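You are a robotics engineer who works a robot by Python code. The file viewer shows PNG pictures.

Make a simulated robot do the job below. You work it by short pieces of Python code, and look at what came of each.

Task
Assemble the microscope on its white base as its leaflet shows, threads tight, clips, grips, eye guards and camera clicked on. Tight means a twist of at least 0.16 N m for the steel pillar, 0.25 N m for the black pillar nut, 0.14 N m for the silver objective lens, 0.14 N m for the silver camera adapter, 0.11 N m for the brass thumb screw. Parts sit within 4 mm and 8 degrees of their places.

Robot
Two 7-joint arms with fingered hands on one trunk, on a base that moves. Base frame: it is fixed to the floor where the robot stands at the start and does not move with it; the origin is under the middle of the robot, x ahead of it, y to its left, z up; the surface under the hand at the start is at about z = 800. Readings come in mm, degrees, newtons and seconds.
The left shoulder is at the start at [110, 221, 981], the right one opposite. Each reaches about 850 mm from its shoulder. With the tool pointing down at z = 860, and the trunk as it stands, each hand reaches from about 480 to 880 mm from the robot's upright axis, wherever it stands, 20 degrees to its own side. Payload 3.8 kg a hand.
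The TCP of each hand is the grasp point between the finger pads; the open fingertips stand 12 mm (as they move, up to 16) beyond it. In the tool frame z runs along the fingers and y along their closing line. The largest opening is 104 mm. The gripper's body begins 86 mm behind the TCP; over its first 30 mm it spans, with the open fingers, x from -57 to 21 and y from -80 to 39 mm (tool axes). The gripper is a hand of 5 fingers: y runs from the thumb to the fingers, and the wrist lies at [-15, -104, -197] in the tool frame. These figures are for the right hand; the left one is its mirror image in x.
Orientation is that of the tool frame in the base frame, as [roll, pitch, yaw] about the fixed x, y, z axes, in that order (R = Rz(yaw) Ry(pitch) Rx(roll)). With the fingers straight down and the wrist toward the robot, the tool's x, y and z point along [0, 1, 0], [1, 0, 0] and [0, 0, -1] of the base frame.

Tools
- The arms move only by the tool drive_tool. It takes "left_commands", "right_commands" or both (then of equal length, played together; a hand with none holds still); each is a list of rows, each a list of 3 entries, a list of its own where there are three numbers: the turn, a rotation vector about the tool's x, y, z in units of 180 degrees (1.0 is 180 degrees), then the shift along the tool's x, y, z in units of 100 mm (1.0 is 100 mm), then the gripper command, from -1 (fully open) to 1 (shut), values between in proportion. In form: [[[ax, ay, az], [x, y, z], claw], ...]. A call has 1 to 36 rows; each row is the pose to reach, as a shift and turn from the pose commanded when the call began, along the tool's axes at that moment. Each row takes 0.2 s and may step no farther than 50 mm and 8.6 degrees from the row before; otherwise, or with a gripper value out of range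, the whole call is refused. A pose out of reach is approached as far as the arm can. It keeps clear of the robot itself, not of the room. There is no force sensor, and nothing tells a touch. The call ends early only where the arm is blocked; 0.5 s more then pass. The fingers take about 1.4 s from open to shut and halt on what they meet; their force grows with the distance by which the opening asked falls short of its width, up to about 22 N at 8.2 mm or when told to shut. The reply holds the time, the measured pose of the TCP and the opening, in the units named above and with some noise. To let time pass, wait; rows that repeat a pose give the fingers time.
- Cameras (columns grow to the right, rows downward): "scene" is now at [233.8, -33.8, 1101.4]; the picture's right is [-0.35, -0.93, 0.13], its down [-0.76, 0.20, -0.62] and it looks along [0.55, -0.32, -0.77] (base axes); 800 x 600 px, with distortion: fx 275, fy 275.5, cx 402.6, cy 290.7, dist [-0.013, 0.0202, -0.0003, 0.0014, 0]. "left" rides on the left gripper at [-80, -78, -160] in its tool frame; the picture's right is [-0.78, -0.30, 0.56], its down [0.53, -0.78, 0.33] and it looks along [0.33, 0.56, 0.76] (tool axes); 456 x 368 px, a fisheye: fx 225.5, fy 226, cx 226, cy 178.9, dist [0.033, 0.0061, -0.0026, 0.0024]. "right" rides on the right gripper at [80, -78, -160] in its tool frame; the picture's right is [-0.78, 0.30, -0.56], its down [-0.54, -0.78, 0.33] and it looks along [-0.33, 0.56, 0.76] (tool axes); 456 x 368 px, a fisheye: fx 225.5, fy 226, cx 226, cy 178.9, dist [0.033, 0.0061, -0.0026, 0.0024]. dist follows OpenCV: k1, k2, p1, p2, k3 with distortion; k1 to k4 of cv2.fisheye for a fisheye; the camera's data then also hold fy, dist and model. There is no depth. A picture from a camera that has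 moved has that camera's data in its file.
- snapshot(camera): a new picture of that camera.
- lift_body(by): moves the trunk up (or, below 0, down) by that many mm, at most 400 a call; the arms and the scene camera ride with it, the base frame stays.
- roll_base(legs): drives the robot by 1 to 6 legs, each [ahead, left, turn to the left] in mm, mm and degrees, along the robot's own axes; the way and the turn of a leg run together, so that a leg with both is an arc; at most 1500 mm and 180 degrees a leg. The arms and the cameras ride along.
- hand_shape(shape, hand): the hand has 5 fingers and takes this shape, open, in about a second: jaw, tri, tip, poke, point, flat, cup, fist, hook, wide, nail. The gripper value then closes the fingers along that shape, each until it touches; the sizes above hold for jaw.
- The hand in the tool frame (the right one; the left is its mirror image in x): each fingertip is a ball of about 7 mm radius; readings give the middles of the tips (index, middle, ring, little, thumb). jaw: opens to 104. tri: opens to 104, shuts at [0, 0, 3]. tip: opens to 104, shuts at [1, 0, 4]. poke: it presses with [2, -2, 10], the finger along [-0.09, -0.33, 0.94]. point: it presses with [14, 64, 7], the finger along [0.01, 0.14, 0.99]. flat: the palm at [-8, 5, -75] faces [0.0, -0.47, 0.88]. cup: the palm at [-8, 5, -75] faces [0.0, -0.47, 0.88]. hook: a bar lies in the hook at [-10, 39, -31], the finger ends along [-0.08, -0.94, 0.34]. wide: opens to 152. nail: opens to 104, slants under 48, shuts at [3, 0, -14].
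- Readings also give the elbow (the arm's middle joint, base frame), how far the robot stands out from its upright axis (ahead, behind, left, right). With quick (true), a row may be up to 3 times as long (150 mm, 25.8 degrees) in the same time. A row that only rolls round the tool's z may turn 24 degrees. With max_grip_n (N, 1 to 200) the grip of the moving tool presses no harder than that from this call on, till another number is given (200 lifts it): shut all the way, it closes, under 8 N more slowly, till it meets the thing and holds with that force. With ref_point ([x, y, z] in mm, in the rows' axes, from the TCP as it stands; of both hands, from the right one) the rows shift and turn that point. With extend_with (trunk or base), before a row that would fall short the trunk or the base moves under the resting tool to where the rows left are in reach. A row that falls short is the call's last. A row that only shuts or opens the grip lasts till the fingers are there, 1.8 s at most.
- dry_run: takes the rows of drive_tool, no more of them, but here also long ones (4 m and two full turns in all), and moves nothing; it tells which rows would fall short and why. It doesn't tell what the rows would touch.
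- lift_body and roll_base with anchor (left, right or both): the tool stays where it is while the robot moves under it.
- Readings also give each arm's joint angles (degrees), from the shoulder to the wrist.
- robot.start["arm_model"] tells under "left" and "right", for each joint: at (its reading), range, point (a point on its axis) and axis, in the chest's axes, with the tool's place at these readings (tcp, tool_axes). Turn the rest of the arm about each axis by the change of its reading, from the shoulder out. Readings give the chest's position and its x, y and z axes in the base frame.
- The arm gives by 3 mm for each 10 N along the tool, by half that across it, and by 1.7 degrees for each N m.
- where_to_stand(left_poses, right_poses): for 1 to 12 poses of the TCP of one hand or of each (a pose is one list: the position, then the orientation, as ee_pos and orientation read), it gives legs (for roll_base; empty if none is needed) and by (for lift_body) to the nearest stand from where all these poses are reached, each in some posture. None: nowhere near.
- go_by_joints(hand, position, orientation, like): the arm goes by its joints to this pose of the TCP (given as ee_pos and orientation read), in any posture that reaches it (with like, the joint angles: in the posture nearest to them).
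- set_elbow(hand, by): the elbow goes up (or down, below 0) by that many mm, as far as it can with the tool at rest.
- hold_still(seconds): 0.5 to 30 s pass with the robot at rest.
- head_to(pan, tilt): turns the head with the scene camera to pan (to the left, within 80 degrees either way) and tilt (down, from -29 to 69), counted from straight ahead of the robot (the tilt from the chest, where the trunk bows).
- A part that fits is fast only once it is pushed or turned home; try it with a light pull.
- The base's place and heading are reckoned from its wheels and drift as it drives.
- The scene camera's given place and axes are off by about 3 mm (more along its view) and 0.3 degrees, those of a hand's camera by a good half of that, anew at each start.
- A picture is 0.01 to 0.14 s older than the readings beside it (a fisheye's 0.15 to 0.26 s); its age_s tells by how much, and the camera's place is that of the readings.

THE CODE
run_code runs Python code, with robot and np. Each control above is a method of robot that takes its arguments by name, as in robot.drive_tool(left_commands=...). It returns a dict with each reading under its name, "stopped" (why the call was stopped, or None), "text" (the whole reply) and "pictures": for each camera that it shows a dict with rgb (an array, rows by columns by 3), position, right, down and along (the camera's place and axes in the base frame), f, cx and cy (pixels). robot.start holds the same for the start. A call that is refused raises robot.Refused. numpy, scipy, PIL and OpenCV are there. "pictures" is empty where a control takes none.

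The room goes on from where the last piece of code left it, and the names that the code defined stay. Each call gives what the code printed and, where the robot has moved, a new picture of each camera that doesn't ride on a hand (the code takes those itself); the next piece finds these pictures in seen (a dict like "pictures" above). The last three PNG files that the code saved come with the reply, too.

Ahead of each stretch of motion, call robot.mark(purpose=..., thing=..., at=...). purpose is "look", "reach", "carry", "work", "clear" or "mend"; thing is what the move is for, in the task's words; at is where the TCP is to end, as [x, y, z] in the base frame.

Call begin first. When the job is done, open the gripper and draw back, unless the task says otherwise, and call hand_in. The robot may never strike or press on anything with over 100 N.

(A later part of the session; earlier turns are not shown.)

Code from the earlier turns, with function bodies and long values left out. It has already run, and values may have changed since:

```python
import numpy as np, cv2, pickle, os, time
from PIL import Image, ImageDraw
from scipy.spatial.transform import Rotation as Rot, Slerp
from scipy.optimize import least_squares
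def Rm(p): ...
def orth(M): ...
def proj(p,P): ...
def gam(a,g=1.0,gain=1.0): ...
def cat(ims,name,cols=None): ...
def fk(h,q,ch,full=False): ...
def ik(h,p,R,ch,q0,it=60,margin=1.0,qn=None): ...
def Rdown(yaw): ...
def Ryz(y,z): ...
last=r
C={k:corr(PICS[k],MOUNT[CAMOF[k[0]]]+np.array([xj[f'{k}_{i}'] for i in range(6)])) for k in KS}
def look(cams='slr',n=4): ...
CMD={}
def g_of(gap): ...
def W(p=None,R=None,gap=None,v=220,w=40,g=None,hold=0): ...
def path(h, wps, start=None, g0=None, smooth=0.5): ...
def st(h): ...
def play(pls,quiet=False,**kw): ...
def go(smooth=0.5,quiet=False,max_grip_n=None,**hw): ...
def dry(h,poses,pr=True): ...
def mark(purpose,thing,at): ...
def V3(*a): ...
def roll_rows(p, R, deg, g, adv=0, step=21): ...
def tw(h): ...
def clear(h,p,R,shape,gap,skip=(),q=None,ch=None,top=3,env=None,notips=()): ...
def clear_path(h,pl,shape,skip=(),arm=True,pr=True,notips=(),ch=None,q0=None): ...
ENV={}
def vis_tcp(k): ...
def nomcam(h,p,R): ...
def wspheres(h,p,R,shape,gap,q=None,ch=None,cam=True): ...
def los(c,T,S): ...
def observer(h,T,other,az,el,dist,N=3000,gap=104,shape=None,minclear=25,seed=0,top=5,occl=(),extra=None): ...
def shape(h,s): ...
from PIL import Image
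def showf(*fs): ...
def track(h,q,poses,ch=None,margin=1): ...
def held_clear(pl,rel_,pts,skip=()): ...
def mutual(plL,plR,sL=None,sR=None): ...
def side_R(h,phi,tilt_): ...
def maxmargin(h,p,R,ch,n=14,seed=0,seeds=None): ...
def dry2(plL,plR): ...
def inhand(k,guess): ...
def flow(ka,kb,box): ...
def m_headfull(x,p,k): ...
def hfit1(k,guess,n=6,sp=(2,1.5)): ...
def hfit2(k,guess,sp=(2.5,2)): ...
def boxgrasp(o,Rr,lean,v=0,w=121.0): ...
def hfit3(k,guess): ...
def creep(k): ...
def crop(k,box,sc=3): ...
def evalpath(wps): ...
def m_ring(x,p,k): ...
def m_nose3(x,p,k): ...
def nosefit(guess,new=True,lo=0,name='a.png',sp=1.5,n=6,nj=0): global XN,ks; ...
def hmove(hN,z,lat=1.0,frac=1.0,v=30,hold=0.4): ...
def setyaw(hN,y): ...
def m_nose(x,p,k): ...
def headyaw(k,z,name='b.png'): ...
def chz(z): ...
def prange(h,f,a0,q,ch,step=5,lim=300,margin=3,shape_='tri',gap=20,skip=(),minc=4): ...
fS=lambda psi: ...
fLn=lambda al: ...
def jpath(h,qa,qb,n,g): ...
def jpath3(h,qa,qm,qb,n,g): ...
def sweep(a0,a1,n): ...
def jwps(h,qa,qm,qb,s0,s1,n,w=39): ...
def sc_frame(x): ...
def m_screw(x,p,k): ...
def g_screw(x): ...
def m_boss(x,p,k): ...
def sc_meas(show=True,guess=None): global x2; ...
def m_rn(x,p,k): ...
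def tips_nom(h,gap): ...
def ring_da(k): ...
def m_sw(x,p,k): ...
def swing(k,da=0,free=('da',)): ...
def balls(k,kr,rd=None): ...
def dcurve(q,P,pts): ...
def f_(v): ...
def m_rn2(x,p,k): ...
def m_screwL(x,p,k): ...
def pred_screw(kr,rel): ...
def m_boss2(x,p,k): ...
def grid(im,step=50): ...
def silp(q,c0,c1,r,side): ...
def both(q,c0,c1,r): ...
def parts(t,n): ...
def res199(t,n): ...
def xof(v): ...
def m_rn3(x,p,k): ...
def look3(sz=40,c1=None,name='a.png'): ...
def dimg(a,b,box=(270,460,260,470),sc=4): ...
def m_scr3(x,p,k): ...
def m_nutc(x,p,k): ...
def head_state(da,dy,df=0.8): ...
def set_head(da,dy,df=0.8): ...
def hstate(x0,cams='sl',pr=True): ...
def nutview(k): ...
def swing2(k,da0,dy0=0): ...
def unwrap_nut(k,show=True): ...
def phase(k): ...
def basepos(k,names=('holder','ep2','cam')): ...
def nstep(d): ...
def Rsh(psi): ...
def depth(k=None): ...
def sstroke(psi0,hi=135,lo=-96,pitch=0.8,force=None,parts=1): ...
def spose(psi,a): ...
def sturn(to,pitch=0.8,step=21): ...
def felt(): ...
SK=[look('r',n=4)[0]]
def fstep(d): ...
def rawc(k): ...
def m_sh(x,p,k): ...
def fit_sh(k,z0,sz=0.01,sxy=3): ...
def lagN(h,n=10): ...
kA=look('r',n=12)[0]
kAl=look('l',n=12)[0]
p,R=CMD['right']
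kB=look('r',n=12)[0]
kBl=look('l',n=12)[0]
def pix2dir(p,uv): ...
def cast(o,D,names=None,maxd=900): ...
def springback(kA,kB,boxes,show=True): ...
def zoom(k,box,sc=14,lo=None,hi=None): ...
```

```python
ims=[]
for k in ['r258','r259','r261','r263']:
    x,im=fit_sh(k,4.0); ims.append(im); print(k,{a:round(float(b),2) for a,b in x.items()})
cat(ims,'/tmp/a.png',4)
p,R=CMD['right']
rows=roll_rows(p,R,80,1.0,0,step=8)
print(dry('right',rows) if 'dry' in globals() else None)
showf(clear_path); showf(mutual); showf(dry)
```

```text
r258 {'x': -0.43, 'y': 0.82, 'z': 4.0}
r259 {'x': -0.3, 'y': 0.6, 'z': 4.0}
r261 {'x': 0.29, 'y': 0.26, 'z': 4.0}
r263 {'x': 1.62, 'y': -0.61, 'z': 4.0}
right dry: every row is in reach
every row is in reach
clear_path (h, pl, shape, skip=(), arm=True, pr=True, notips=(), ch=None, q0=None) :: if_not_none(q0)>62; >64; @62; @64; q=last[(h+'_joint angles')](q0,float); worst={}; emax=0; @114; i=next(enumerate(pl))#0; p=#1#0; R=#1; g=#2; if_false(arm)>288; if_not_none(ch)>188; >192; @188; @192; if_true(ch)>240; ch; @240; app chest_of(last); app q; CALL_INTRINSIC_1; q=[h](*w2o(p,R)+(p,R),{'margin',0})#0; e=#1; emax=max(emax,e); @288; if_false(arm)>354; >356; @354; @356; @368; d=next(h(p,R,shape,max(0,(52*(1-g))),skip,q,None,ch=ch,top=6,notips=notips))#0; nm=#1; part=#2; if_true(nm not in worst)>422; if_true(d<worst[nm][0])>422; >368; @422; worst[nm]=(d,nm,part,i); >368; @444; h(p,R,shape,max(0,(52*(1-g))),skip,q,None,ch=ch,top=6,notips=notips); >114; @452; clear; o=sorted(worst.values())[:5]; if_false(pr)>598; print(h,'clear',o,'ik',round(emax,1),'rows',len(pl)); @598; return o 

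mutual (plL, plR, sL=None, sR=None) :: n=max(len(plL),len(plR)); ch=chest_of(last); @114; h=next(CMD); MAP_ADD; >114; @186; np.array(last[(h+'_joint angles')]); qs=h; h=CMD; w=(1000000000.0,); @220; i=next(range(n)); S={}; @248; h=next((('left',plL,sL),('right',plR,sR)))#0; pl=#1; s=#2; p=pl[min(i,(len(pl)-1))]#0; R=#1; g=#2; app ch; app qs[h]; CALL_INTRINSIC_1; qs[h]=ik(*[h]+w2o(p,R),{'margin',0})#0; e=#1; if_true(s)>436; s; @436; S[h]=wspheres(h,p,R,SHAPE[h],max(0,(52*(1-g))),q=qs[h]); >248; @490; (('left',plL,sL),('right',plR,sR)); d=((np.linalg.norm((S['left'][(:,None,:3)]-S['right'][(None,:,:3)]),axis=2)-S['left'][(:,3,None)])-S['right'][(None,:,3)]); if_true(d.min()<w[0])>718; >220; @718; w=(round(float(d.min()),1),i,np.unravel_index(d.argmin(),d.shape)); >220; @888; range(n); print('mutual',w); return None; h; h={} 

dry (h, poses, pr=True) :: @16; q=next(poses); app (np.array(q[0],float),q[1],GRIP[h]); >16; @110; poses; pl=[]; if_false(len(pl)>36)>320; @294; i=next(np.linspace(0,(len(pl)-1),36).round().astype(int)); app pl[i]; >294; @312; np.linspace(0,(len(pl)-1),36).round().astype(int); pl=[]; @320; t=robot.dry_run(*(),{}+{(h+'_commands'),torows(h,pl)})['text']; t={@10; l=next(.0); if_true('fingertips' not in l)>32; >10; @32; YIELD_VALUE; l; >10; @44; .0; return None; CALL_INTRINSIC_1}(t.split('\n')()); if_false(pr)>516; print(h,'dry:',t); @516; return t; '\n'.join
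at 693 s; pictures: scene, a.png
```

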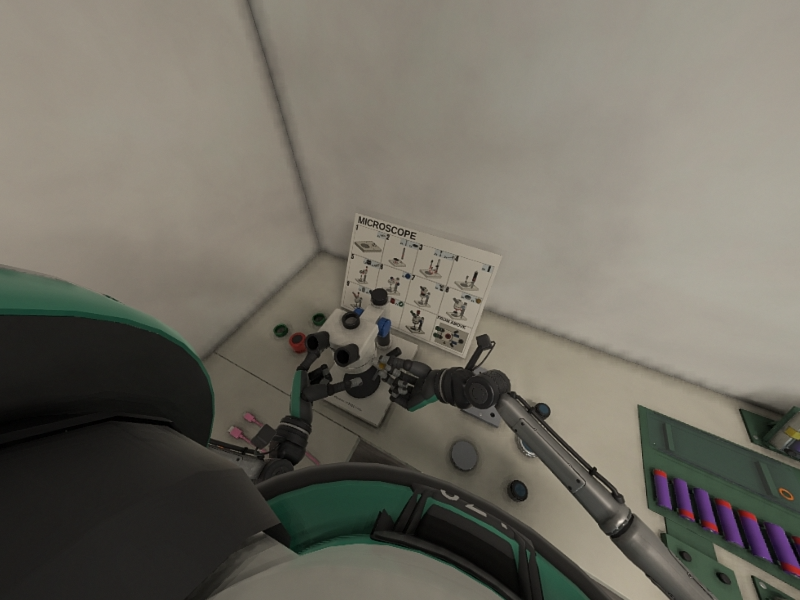

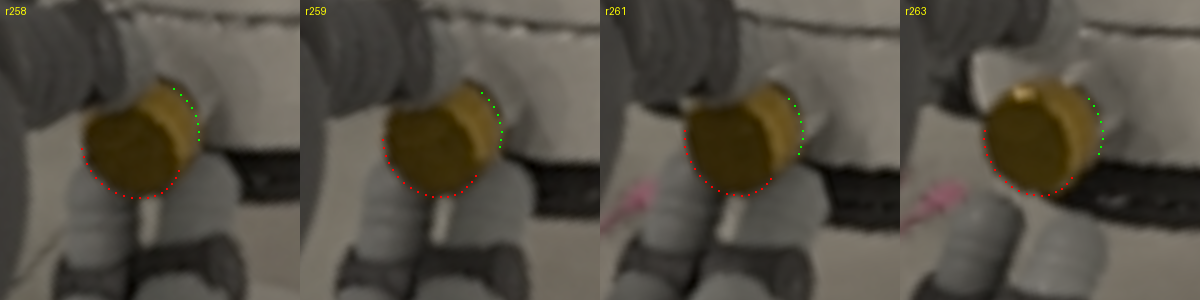

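```python
p,R=CMD['right']
p2=p+R@V3(0.5,-0.5,0)
print(clear_path('right',roll_rows(p2,R,60,g_of(11),0,step=10),'tri',skip=('tscrew','tboss')))
play({'right':[(p2,R,g_of(27)),(p2,R,1.0),(p2,R,1.0)]},quiet=True)
tw('right'); LK=[kBl,look('l',n=10)[0]]
for d in (15,12):
    fstep(d); LK.append(look('l',n=10)[0])
cat([zoom(k,(266,262,302,298),hi=170) for k in LK],'/tmp/a.png',4)
```

```text
right clear [(11.9, 'arm', 'tipM', 0), (18.9, 'head', 'tipT', 0), (44.1, 'gripR', 'tipT', 7), (54.2, 'lampR', 'index', 0), (90.1, 'holder', 'cam', 7)] ik 0.0 rows 8
[(11.9, 'arm', 'tipM', 0), (18.9, 'head', 'tipT', 0), (44.1, 'gripR', 'tipT', 7), (54.2, 'lampR', 'index', 0), (90.1, 'holder', 'cam', 7)]
   lag deg [-0.2  -0.18 -0.27] pos [-0.73  0.37  0.53] gap 12.8 tips [  9.5  13.3   4.5  -8.8  11.6   3.6  -0.1 -14.1   1.1]
   lag deg [ 0.   -0.01  0.08] pos [-0.06 -0.13  1.26] gap 11.6 tips [ 10.2  12.1   3.9  -7.7  12.    4.6  -2.7 -12.8   2. ]
   lag deg [0.4  0.29 0.32] pos [-0.2  -0.73  0.61] gap 11.1 tips [ 10.1  11.2   4.4  -7.7  13.4   4.2  -4.  -12.8   1.9]
at 698 s; pictures: scene
```

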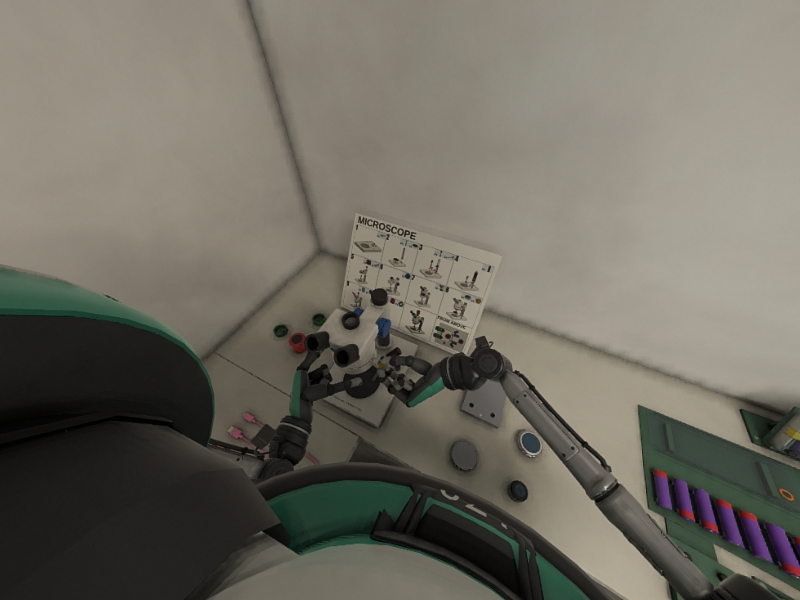

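```python
cat([zoom(k,(266,262,302,298),hi=170) for k in LK],'/tmp/b.png',4)
print(LK)
```

```text
['l264', 'l265', 'l267', 'l269']
at 698 s; pictures: none, as the robot has not moved
```

View /tmp/b.png

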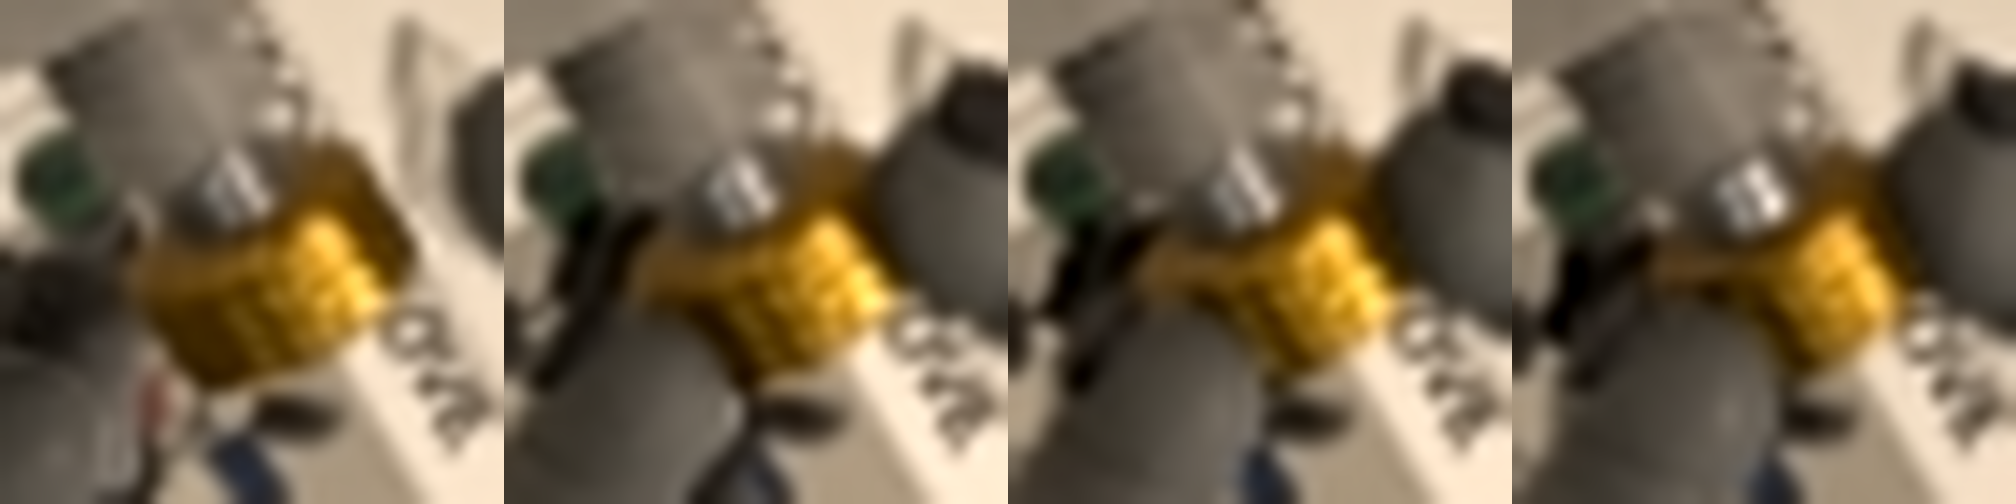

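```python
kA=look('r',n=10)[0]
p,R=CMD['right']
robot.mark(purpose='clear', thing='brass thumb screw', at=[float(v) for v in p-R[:,2]*40])
play({'right':[(p,R,g_of(27)),(p,R,g_of(27))]},quiet=True)
tw('right')
kB=look('r',n=10)[0]
cat([Image.fromarray(gam(C[k]['rgb'],0.7)).resize((912,736),Image.BICUBIC) for k in (kA,kB)],'/tmp/a.png')
```

```text
lag deg [-0.    0.06  0.06] pos [-1.58  1.82  1.36] gap 25.7 tips [  8.5  20.8   4.1  -9.   21.    4.4  -1.  -21.7   3.3]
at 700 s; pictures: scene, a.png
```

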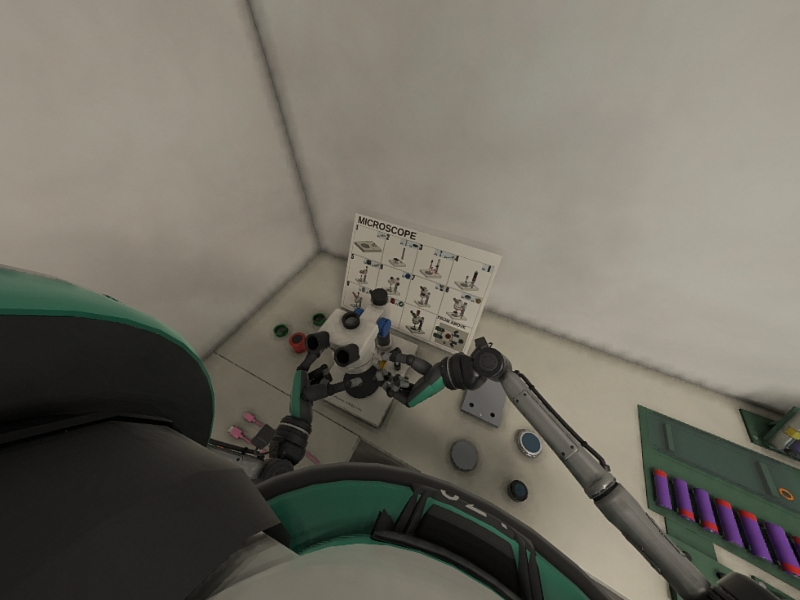

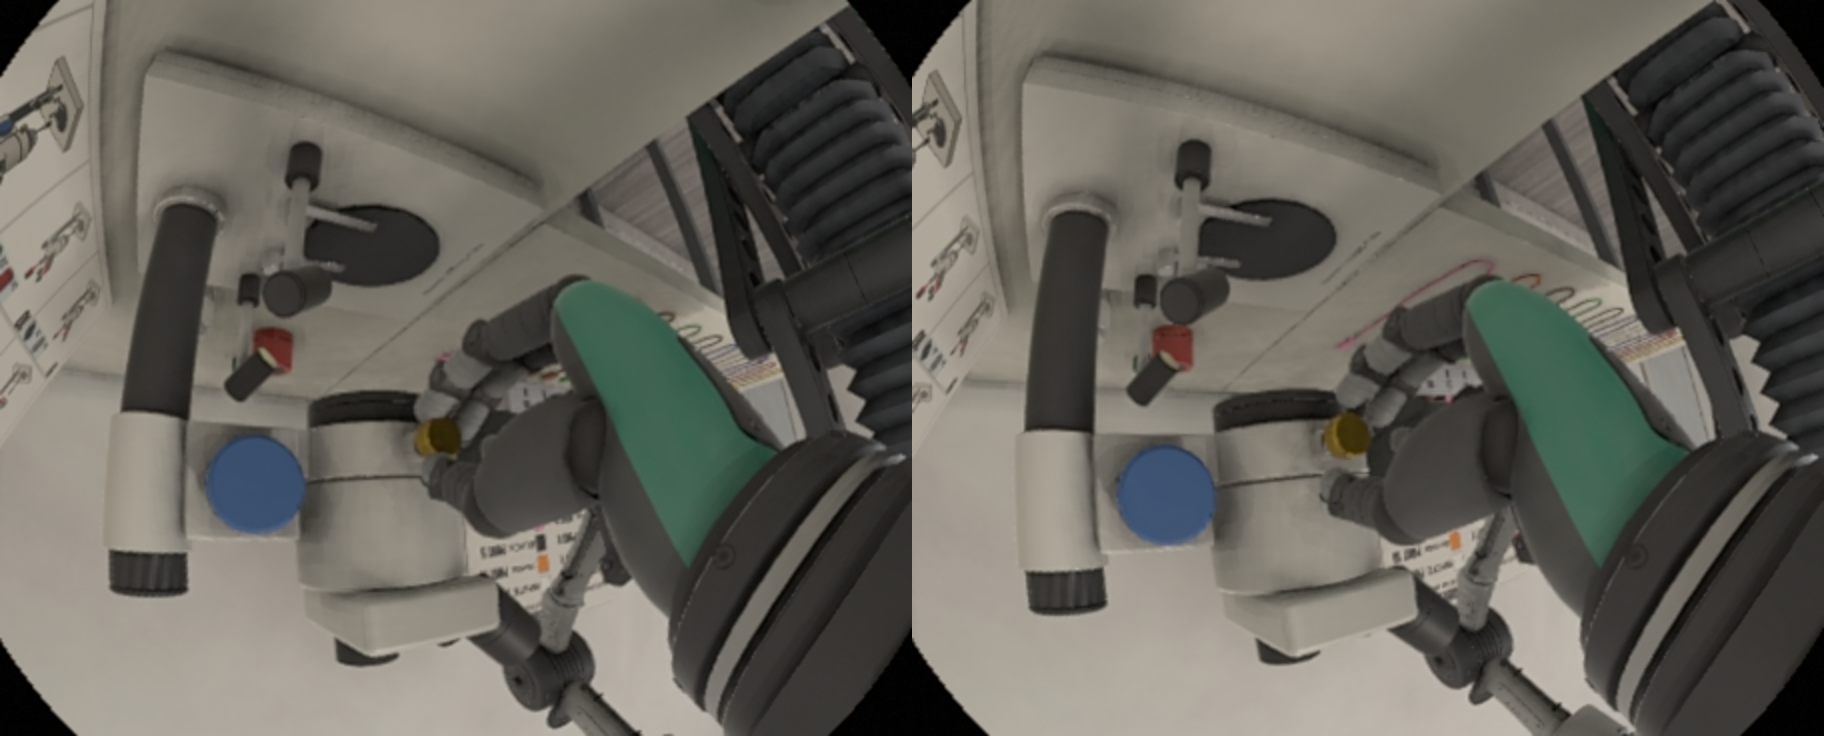

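```python
for k in [SK[-2],SK[-1],kA,kB,'r261','r263']:
    r=C[k]['read']; print(k,C[k].get('age_s'),r['t'],np.round(r['right_joint angles'],1),np.round(r['right_orientation'],2) if 'right_orientation' in r else '')
print(flow(SK[-1],kA,(40,100,200,300)))
print(list(last.keys()))
```

```text
r266 0.222 697.2 [ 19.2  18.1 -57.4  92.2  72.8 -53.8 140.3] [-90.1  19.  -46.9]
r268 0.219 697.9 [ 20.3  15.9 -55.4  87.5  80.7 -59.8 143. ] [-90.2  30.6 -47.1]
r270 0.219 697.9 [ 20.3  15.9 -55.4  87.5  80.7 -59.8 143. ] [-90.2  30.6 -47.1]
r271 0.213 699.6 [ 20.2  15.8 -55.3  87.5  81.  -60.  142.9] [-90.   31.  -47.1]
r261 0.225 691.8 [ 17.4  20.4 -60.   97.   60.8 -45.6 138.2] [-90.   4. -47.]
r263 0.219 693.5 [ 17.3  20.5 -60.   97.   61.1 -45.7 138. ] [-90.    4.2 -46.8]
[ 0. -0.]
['stopped', 'text', 't', 'left_ee_pos', 'left_orientation', 'left_finger_gap', 'left_shape', 'left_fingertips', 'left_joint angles', 'left_elbow', 'right_ee_pos', 'right_orientation', 'right_finger_gap', 'right_shape', 'right_fingertips', 'right_joint angles', 'right_elbow', "right joints allow a turn about the tool's z of", 'trunk travel left (down, up)', 'robot x, y, heading', 'stands out', 'chest position', 'chest axes', 'head pan, tilt', 'pictures']
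at 700 s; pictures: none, as the robot has not moved
```

```python
x,im=fit_sh(kB,5.0); print({a:round(float(b),2) for a,b in x.items()}); im.resize((600,600)).save('/tmp/a.png')
ks=look('s',n=4); print(swing2(ks[0],-1.3,0.2))
print(last["right joints allow a turn about the tool's z of"])
p,R=CMD['right']
dry('right',roll_rows(p,R,45,1.0,0,step=8))
```

```text
{'x': 1.75, 'y': 0.45, 'z': 5.0}
{'da': np.float64(-0.8051260421403962), 'df': np.float64(0.6014200328710527), 'dy': np.float64(0.6664336808422661)}
[90.0, -140.0]
right dry: every row is in reach
at 700 s; pictures: scene, a.png
```

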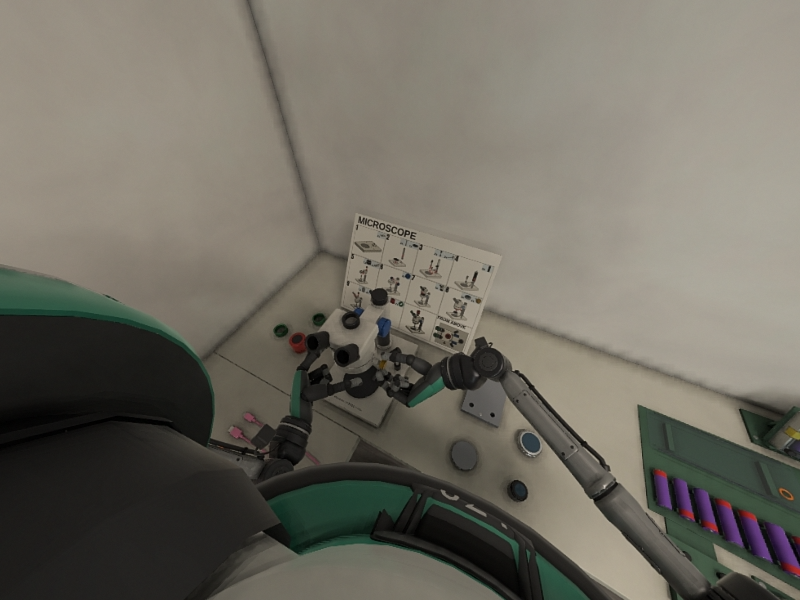

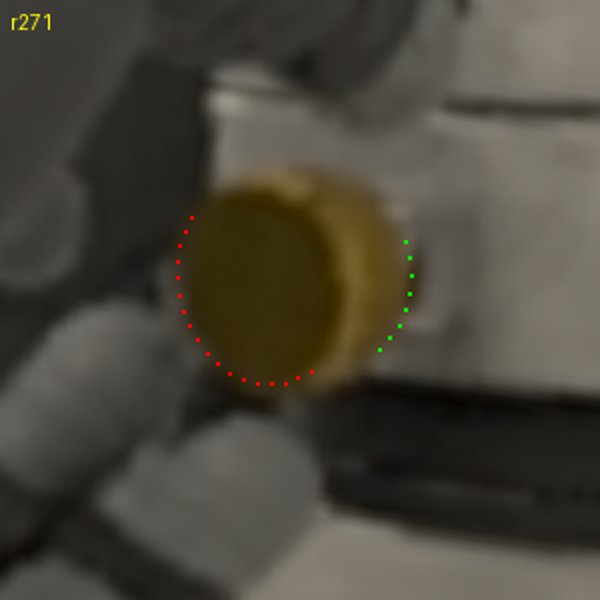

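```python
p,R=CMD['right']
p2=p+R@V3(1.5,0.0,0)
robot.mark(purpose='work', thing='brass thumb screw', at=[float(v) for v in p2])
rows=roll_rows(p2,R,34,1.0,0,step=7)
print(clear_path('right',[(a,b,g_of(11)) for a,b,c in rows],'tri',skip=('tscrew','tboss'),pr=False))
play({'right':[(p2,R,g_of(27)),(p2,R,1.0),(p2,R,1.0)]+rows+rows[-1:]*3},quiet=True)
tw('right')
kA=look('r',n=10)[0]; LK.append(look('l',n=10)[0])
cat([rawc(kA),zoom(LK[-2],(266,262,302,298),hi=170),zoom(LK[-1],(266,262,302,298),hi=170)],'/tmp/c.png',3)
```

```text
[(11.6, 'arm', 'tipM', 2), (19.7, 'head', 'tipT', 0), (43.2, 'gripR', 'tipT', 6), (61.1, 'lampR', 'tipI', 0), (87.3, 'holder', 'cam', 6)]
   lag deg [0.3  0.22 0.29] pos [0.4  0.32 1.42] gap 9.7 tips [  9.6  12.    3.4 -11.1  11.9   3.   -6.6 -11.2   1.7]
at 703 s; pictures: scene, c.png
```

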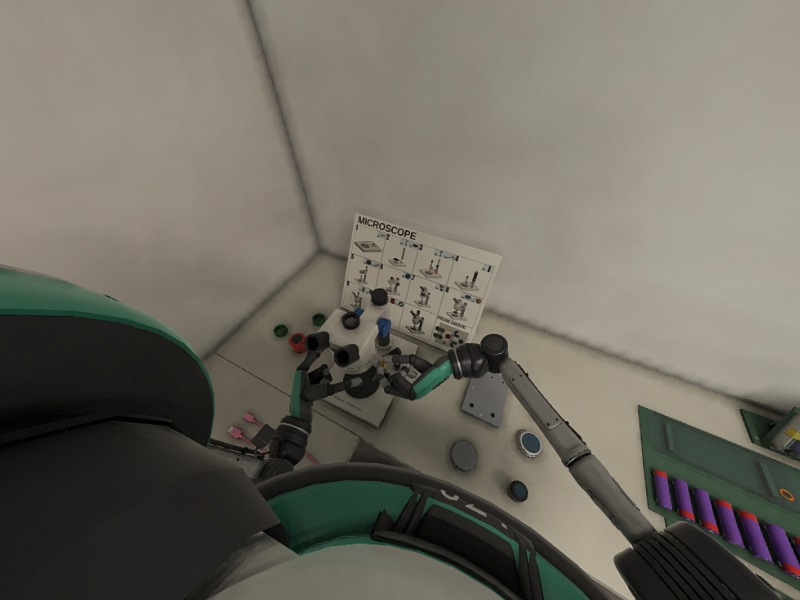

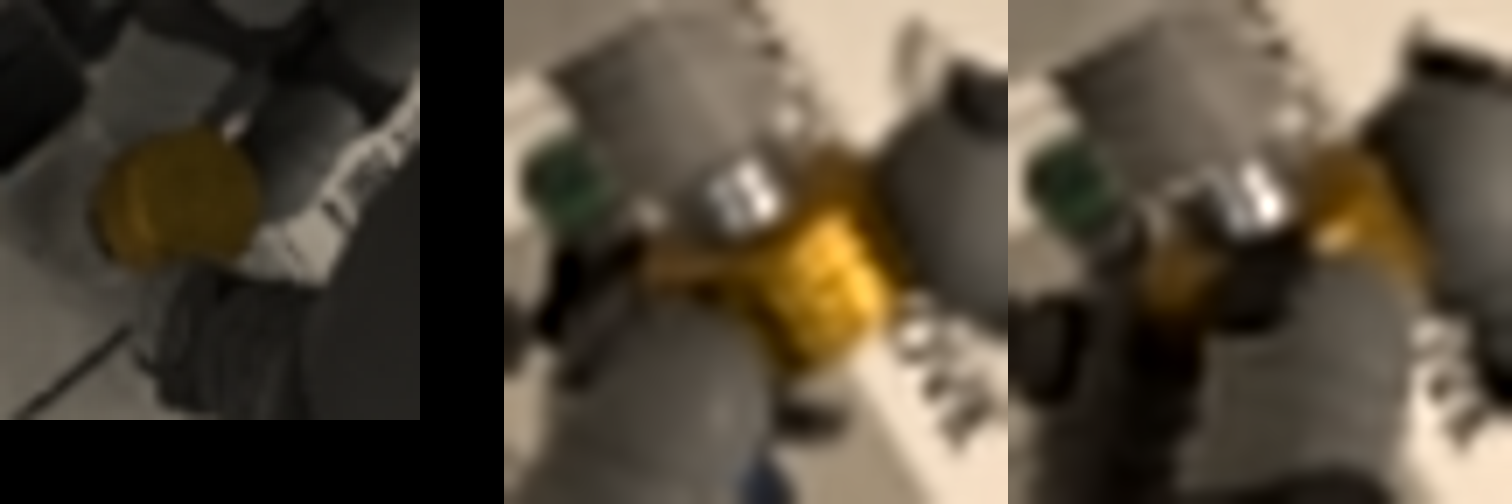

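```python
p,R=CMD['right']
robot.mark(purpose='clear', thing='brass thumb screw', at=[float(v) for v in p-R[:,2]*40])
play({'right':[(p,R,g_of(30)),(p,R,g_of(30))]},quiet=True)
tw('right')
kB=look('r',n=10)[0]
cat([Image.fromarray(gam(C[k]['rgb'],0.7)).resize((912,736),Image.BICUBIC) for k in (kA,kB)],'/tmp/d.png')
```

```text
lag deg [-0.1   0.01 -0.03] pos [-1.06  1.32  0.92] gap 32.6 tips [  9.3  22.7   3.9  -9.2  22.6   3.6  -0.7 -23.1   1.8]
at 704 s; pictures: scene, d.png
```

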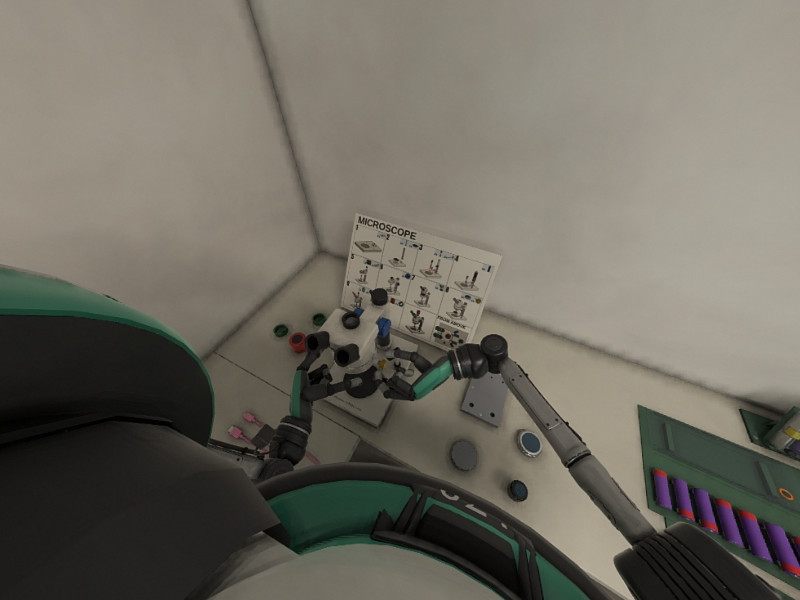

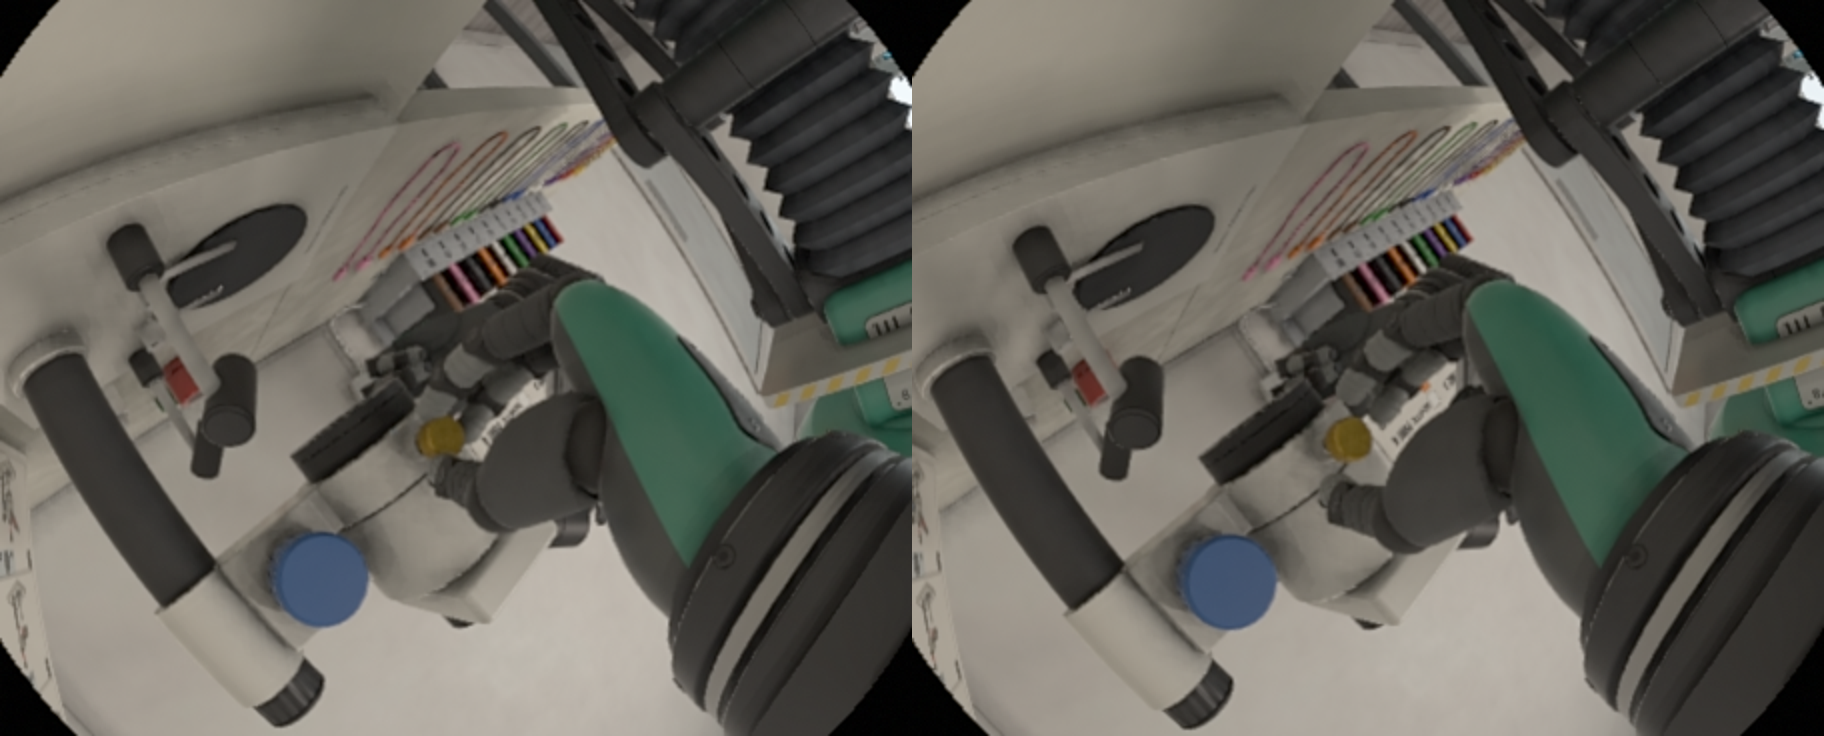

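```python
w=springback(kA,kB,[(10,45,290,150),(5,150,135,250),(3,225,20,320)])
print('torque ~',w[2]/1.7)
ks=look('s',n=6); print(swing2(ks[0],-1.0,0.4))
st('right'); st('left')
```

```text
161 rot(tool,deg) [-0.1  -0.12  0.21] +- [0.02 0.03 0.01] shift [-1.33  1.69 -0.34] med 0.14
torque ~ 0.12542972822085238
{'da': np.float64(-2.0793170308202855), 'df': np.float64(1.2357603281021685), 'dy': np.float64(-0.5944972683299876)}
r t 704.4 p [603.44  64.25 964.69] z [0.729, 0.685, 0.0] yaw 133.2 err [-0.99  0.81 -0.09] [ 0.07  0.07 -0.19] gap 32.6 q [23, 8, -50, 68, 100, -77, 152] elb [205, -112, 1112]
l t 704.4 p [645.91 145.27 963.29] z [0.309, -0.95, -0.049] yaw 18.0 err [ 0.3  -0.07 -1.33] [-0.3   0.23  0.01] gap 99.4 q [-1, 62, -80, 107, 100, 85, 43] elb [592, 484, 1214]
at 704 s; pictures: none, as the robot has not moved
```

```python
def springback2(kA,kB,boxes,names,plane=None):
    a=cv2.cvtColor(np.clip(C[kA]['rgb'],0,255).astype(np.float32),cv2.COLOR_RGB2GRAY); b=cv2.cvtColor(np.clip(C[kB]['rgb'],0,255).astype(np.float32),cv2.COLOR_RGB2GRAY)
    g=np.median(a)/np.median(b); a8=np.clip(a*1.3,0,255).astype(np.uint8); b8=np.clip(b*g*1.3,0,255).astype(np.uint8)
    m=np.zeros(a.shape,np.uint8)
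    for x0,y0,x1,y1 in boxes: m[y0:y1,x0:x1]=255
    pts=cv2.goodFeaturesToTrack(a8,300,0.01,4,mask=m)
    q,s,e=cv2.calcOpticalFlowPyrLK(a8,b8,pts,None,winSize=(9,9),maxLevel=1)
    u=pts[:,0][s[:,0]==1]; v=q[:,0][s[:,0]==1]
    p=C[kA]; D=pix2dir(p,u); t=cast(p['position'],D,names,maxd=2000)
    # fatten: use nearest depth in a small neighbourhood (corners belong to the foreground)
    for du in [(2,0),(-2,0),(0,2),(0,-2)]:
        t2=cast(p['position'],pix2dir(p,u+np.array(du)),names,maxd=2000); t=np.where(t2<0.8*t,t2,t)
    P=p['position']+D*t[:,None]
    pv,Rv=vis_tcp(kA)
    def res(w):
        dR=Rot.from_rotvec(Rv@np.radians(w[:3])).as_matrix(); dp=Rv@w[3:]
        return (proj(p,(P-pv-dp)@dR+pv)-v).ravel()
    s=least_squares(res,np.zeros(6),loss='cauchy',f_scale=0.08)
    print(len(u),'rot',s.x[:3].round(3),'shift',s.x[3:].round(2),'med',np.median(np.abs(s.fun)).round(3))
    im=Image.fromarray(gam(C[kA]['rgb'],0.7)).resize((1368,1104),Image.BICUBIC); d=ImageDraw.Draw(im)
    for (x,y),r,tt in zip(u,s.fun.reshape(-1,2),t):
        d.line([3*x,3*y,3*x+60*r[0],3*y+60*r[1]],fill=(255,0,0)); d.text((3*x,3*y),'%d'%(tt/10),fill=(0,255,255))
    im.save('/tmp/a.png'); return s.x
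w=springback2(kA,kB,[(10,45,290,140),(5,140,135,250),(3,225,20,320),(80,280,165,365)],None)
```

```text
268 rot [-0.06 -0.15  0.21] shift [-1.24  1.62 -0.52] med 0.169
at 704 s; pictures: a.png
```

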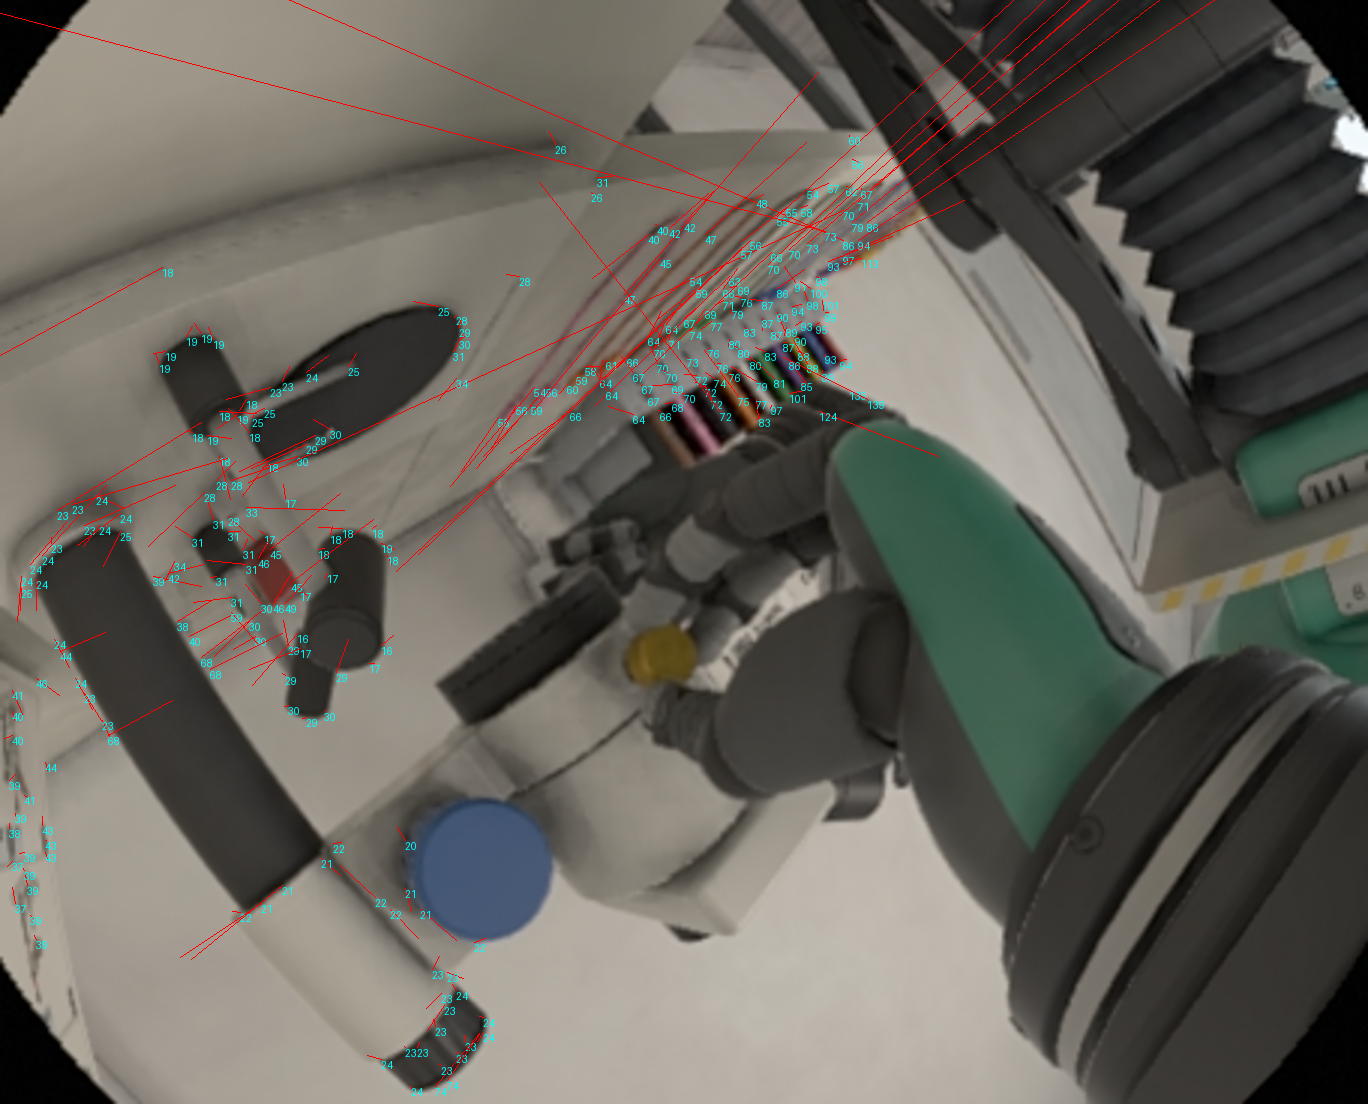

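```python
for f in [path, go, W, jwps, jpath3, track, ik, fk, maxmargin, clear, shape, mark, Rdown, Ryz, side_R, fLn, held_clear, wspheres, dry2, nomcam, los, observer, set_head]:
    try: showf(f)
    except Exception as e: print('ERR',e)
```

```text
>62; @220; np.linspace(s0,s1,(n+1))[1:]; return out 

jpath3 (h, qa, qm, qb, n, g) :: out=[]; @64; t=next(np.linspace(0,1,(n+1))[1:]); s=((((t*t)*(3-(2*t)))*0.5)+(0.5*t)); q=((qa+((qb-qa)*s))+(((qm*4)*s)*(1-s))); p=o2w(*fk(h,q,ch))#0; R=#1; out.append((p,R,g,q)); >64; @254; np.linspace(0,1,(n+1))[1:]; return out 

track (h, q, poses, ch=None, margin=1) :: if_true(ch)>48; ch; @48; ch=chest_of(last); emax=0; @68; x=next(poses); app x[:2]; >68; @86; poses; @96; p=next([])#0; R=#1; app ch; app q; CALL_INTRINSIC_1; q=ik(*[h]+w2o(p,R),dict('it', 'margin')['40', 'margin'])#0; e=#1; emax=max(emax,e); >96; @194; []; return (q,emax) 

ik (h, p, R, ch, q0, it=60, margin=1.0, qn=None) :: m=_AM[h]; lo=(m['rng'][(:,0)]+margin); hi=(m['rng'][(:,1)]-margin); q=np.clip(np.array(q0,float),lo,hi); @190; k=next(range(it)); t=fk(h,q,ch,True)#0; Rt=#1; P=#2; AX=#3; e=np.r_[(((p-t)/200),rvec((R@Rt.T)))]; if_false(np.abs(e).max()<0.0003)>410; range(it); >1140; @410; J=np.vstack([(np.cross(AX,(t-P)).T/200),AX.T]); w=np.ones(7); @610; rep=next(range(3)); Jw=(J*w); dq=(w*(Jw.T@np.linalg.solve(((Jw@Jw.T)+(0.001*np.eye(6))),e))); bad=((q<=(lo+1e-06)&dq<0)|(q>=(hi-1e-06)&dq>0)); if_true(bad.any())>898; range(3); >916; @898; w[bad]=0; >610; @912; @916; dq=np.degrees(dq); s=min(1,(15/max(np.abs(dq).max(),1e-09))); q=np.clip((q+(dq*s)),lo,hi); >190; @1136; @1140; return (q,((np.linalg.norm(e[:3])*200)+np.degrees(np.linalg.norm(e[3:])))) 

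fk (h, q, ch, full=False) :: m=_AM[h]; t=ch#0; R=#1; t=t.copy(); P=[]; AX=[]; @88; i=next(range(7)); p=((R@m['pt'][i])+t); a=(R@m['ax'][i]); P.append(p); AX.append(a); Q=rot(a,(q[i]-m['at'][i])); R=(Q@R); t=((Q@(t-p))+p); >88; @282; range(7); tcp=((R@m['tcp'])+t); Rt=(R@m['R']); if_false(full)>420; return (tcp,Rt,np.array(P),np.array(AX)); @420; return (tcp,Rt) 

maxmargin (h, p, R, ch, n=14, seed=0, seeds=None) :: rng=np.random.default_rng(seed); out=[]; if_none(seeds)>98; >288; @98; @164; i=next(range(n)); app rng.uniform((RNG[h][(:,0)]+20),(RNG[h][(:,1)]-20)); >164; @276; range(n); @288; S=(list(SEEDS[h])+[]); @294; s=next(S); app ch; app s; CALL_INTRINSIC_1; q=ik(*[h]+w2o(p,R),dict('it', 'margin')['60', '1'])#0; e=#1; if_false(e>0.5)>380; >294; @380; m=marg(h,q); if_false(m<45)>542; @416; app ch; app q; CALL_INTRINSIC_1; q2=ik(*[h]+w2o(p,R),dict('it', 'margin')['40', '(m+3)'])#0; e=#1; if_false(e>0.5)>498; >542; @498; q=q2; m=marg(h,q); if_false(m<45)>542; >416; @542; out.append((round(m),q.round().astype(int).tolist())); >294; @696; S; out.sort(reverse=True); res=[]; @738; m=next(out)#0; q=#1; if_true({@12; m2=next(.0)#0; q2=#1; YIELD_VALUE; np.abs((np.array(q)-np.array(q2))).max()>60; >12; @188; .0; return None; CALL_INTRINSIC_1}(res()))>806; >738; @806; res.append((m,q)); >738; @848; all; return res[:3]; list(seeds); i=out 

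clear (h, p, R, shape, gap, skip=(), q=None, ch=None, top=3, env=None, notips=()) :: S=hand_spheres(h,shape,gap)#0; N=#1; P=((S[(:,:3)]@R.T)+p); r=S[(:,3)]; if_none(q)>506; if_true(ch)>164; ch; @164; t=fk(h,q,chest_of(last),True)#0; Rt=#1; J=#2; AX=#3; if_not_none(ch)>214; >216; @214; @216; A=np.array(chain([J[1],J[3],J[4],J[5]],[]+(55, 62, 38, 30),5)); P=np.vstack([P,A[(:,:3)]]); r=np.r_[(r,A[(:,3)])]; N=np.r_[(N,(['arm']*len(A)))]; @506; o=[]; if_true(env)>538; env; @538; @568; nm=next(ENV.items())#0; f=#1; if_false(nm in skip)>596; >568; @596; d=(f(P)-r); if_false(nm in notips)>736; d=np.where(np.char.startswith(N,'tip'),1000.0,d); @736; i=d.argmin(); o.append((round(float(d[i]),1),nm,str(N[i]))); >568; @880; ENV.items(); return sorted(o)[:top] 

shape (h, s) :: upd(robot.hand_shape(shape=s,hand=h)); SHAPE[h]=s; GRIP[h]=-1.0; return None 

mark (purpose, thing, at) :: @66; v=next(w2o(at)); app float(v); >66; @98; w2o(at); robot.mark(purpose=purpose,thing=thing,at=[]); return None 

Rdown (yaw) :: return (rot([]+(0, 0, 1),yaw)@np.array([[]+(0, 1, 0),[]+(1, 0, 0),[]+(0, 0, -1.0)])) 

Ryz (y, z) :: z=np.array(z,float); z=(z/=np.linalg.norm(z)); y=np.array(y,float); y=(y-(z*(y@z))); y=(y/=np.linalg.norm(y)); return np.array([np.cross(y,z),y,z]).T 

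side_R (h, phi, tilt_) :: z=hd(phi,-tilt_); if_false(h=='left')>52; >54; @52; @54; y=phi((90+-90)); return Ryz(y,z) 

<lambda> (al) :: return ((NB-V3(0,0,12)),side_R('left',(al-180),-4)) 

held_clear (pl, rel_, pts, skip=()) :: worst={}; @28; i=next(enumerate(pl))#0; p=#1#0; R=#1; g=#2; P=pts((p+(R@rel_[0])),(R@rel_[1])); @130; nm=next(ENV.items())#0; f=#1; if_false(nm in skip)>154; >130; @154; d=float(f(P).min()); if_true(nm not in worst)>252; if_true(d<worst[nm][0])>252; >130; @252; worst[nm]=(round(d,1),nm,i); >130; @288; ENV.items(); >28; @296; enumerate(pl); print('held',sorted(worst.values())[:4]); return None 

wspheres (h, p, R, shape, gap, q=None, ch=None, cam=True) :: S=hand_spheres(h,shape,gap)#0; N=#1; if_true(cam)>58; S=S[N!='cam']; @58; S=np.c_[(((S[(:,:3)]@R.T)+p),S[(:,3)])]; if_none(q)>382; if_true(ch)>228; ch; @228; t=fk(h,q,chest_of(last),True)#0; Rt=#1; J=#2; AX=#3; if_not_none(ch)>274; >276; @274; @276; S=np.vstack([S,chain([J[1],J[3],J[4],J[5]],[]+(55, 62, 38, 30),6)]); @382; return S 

dry2 (plL, plR) :: n=max(len(plL),len(plR)); a=(plL+([plL[-1]]*(n-len(plL)))); b=(plR+([plR[-1]]*(n-len(plR)))); idx=np.linspace(0,(n-1),min(n,36)).round().astype(int); @348; i=next(idx); app a[i]; >348; @366; idx; @408; i=next(idx); app b[i]; >408; @426; idx; t=robot.dry_run(left_commands=torows('left',[]),right_commands=torows('right',[]))['text']; 'dry2:'('\n'.join,{@10; l=next(.0); if_true('fingertips' not in l)>32; >10; @32; YIELD_VALUE; l; >10; @44; .0; return None; CALL_INTRINSIC_1}(t.split('\n')())); return None; print 

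nomcam (h, p, R) :: Rc=(R@R_CT[h]); return dict(position=(p+(R@P_CT[h])),right=Rc[(:,0)],down=Rc[(:,1)],along=Rc[(:,2)],f=225.5,fy=226,cx=226,cy=178.9,dist=np.array([]+(0.033, 0.0061, -0.0026, 0.0024)),model='fisheye') 

los (c, T, S) :: d=(T-c); t=np.clip((((S[(:,:3)]-c)@d)/(d@d)),0,1); return float((np.linalg.norm(((c+(t[(:,None)]*d))-S[(:,:3)]),axis=1)-S[(:,3)]).min()) 

observer (h, T, other, az, el, dist, N=3000, gap=104, shape=None, minclear=25, seed=0, top=5, occl=(), extra=None) :: rng=np.random.default_rng(seed); if_true(shape)>100; shape; @100; shape=SHAPE[h]; out=[]; env=dict(ENV,other=sd_spheres(other)); chn=chest_of(last); q0=np.array(last[(h+'_joint angles')]); p0=CMD[h]#0; R0=#1; T=np.array(T,float); @342; i=next(range(N)); a=np.radians(rng.uniform(*az)); e=np.radians(rng.uniform(*el)); d=rng.uniform(*dist); c=(T+(d*V3((np.cos(e)*np.cos(a)),(np.cos(e)*np.sin(a)),np.sin(e)))); if_false(los(c,T,other)<1)>794; >342; @794; if_false({@12; o=next(.0); YIELD_VALUE; ENV[o](np.linspace(c,T,40)[:-2]).min()<2; >12; @138; .0; return None; CALL_INTRINSIC_1}(occl()))>852; >342; @852; uv=V3(rng.uniform(40,416),rng.uniform(35,335)); pc=nomcam(h,np.zeros(3),np.eye(3)); if_false(np.hypot(*(uv-[226,179]))>205)>1104; >342; @1104; v=ray(pc,uv); R=((rot(unit((T-c)),rng.uniform(-60,60))@align((R0@v),(T-c)))@R0); p=(c-(R@P_CT[h])); if_false(los(c,T,wspheres(h,p,R,shape,gap,cam=False))<14)>1344; >342; @1344; cl=clear(h,p,R,shape,gap,env=env,top=1)[0]; if_false(cl[0]<minclear)>1402; >342; @1402; if_false(extra)>1742; >1744; @1742; @1744; ((((np.linalg.norm((p-p0))/150)+(np.degrees(np.linalg.norm(rvec((R@R0.T))))/40))+(d/100))+(np.degrees(e)/15))(((extra(p,R)+0),p,R,uv,np.degrees(a),np.degrees(e),d)); >342; @1854; out.append; out.sort(key={return o[0]}); res=[]; @1904; o=next(out[:150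]); app chn; app q0; app 80; CALL_INTRINSIC_1; q=ik(*[h]+w2o(o[1],o[2]),{'margin',4})#0; e=#1; if_false(e>0.5)>2008; >1904; @2008; cl=clear(h,o[1],o[2],shape,gap,env=env,q=q,top=1)[0]; if_false(cl[0]<minclear)>2078; >1904; @2078; res.append(o); print((len(res)-1),round(o[0],2),o[1].round(),'z',o[2][(:,2)].round(2),'y',o[2][(:,1)].round(2),'uv',o[3].round(),'az el d',np.round(o[4:]),cl); if_true(len(res)>=top)>2454; >1904; @2454; out[:150]; return res; @2460; any; return res 

set_head (da, dy, df=0.8) :: o=head_state(da,dy,df)#0; Rr=#1; ENV['head']=sd_head(o,Rr); return (o,Rr)
at 704 s; pictures: none, as the robot has not moved
```

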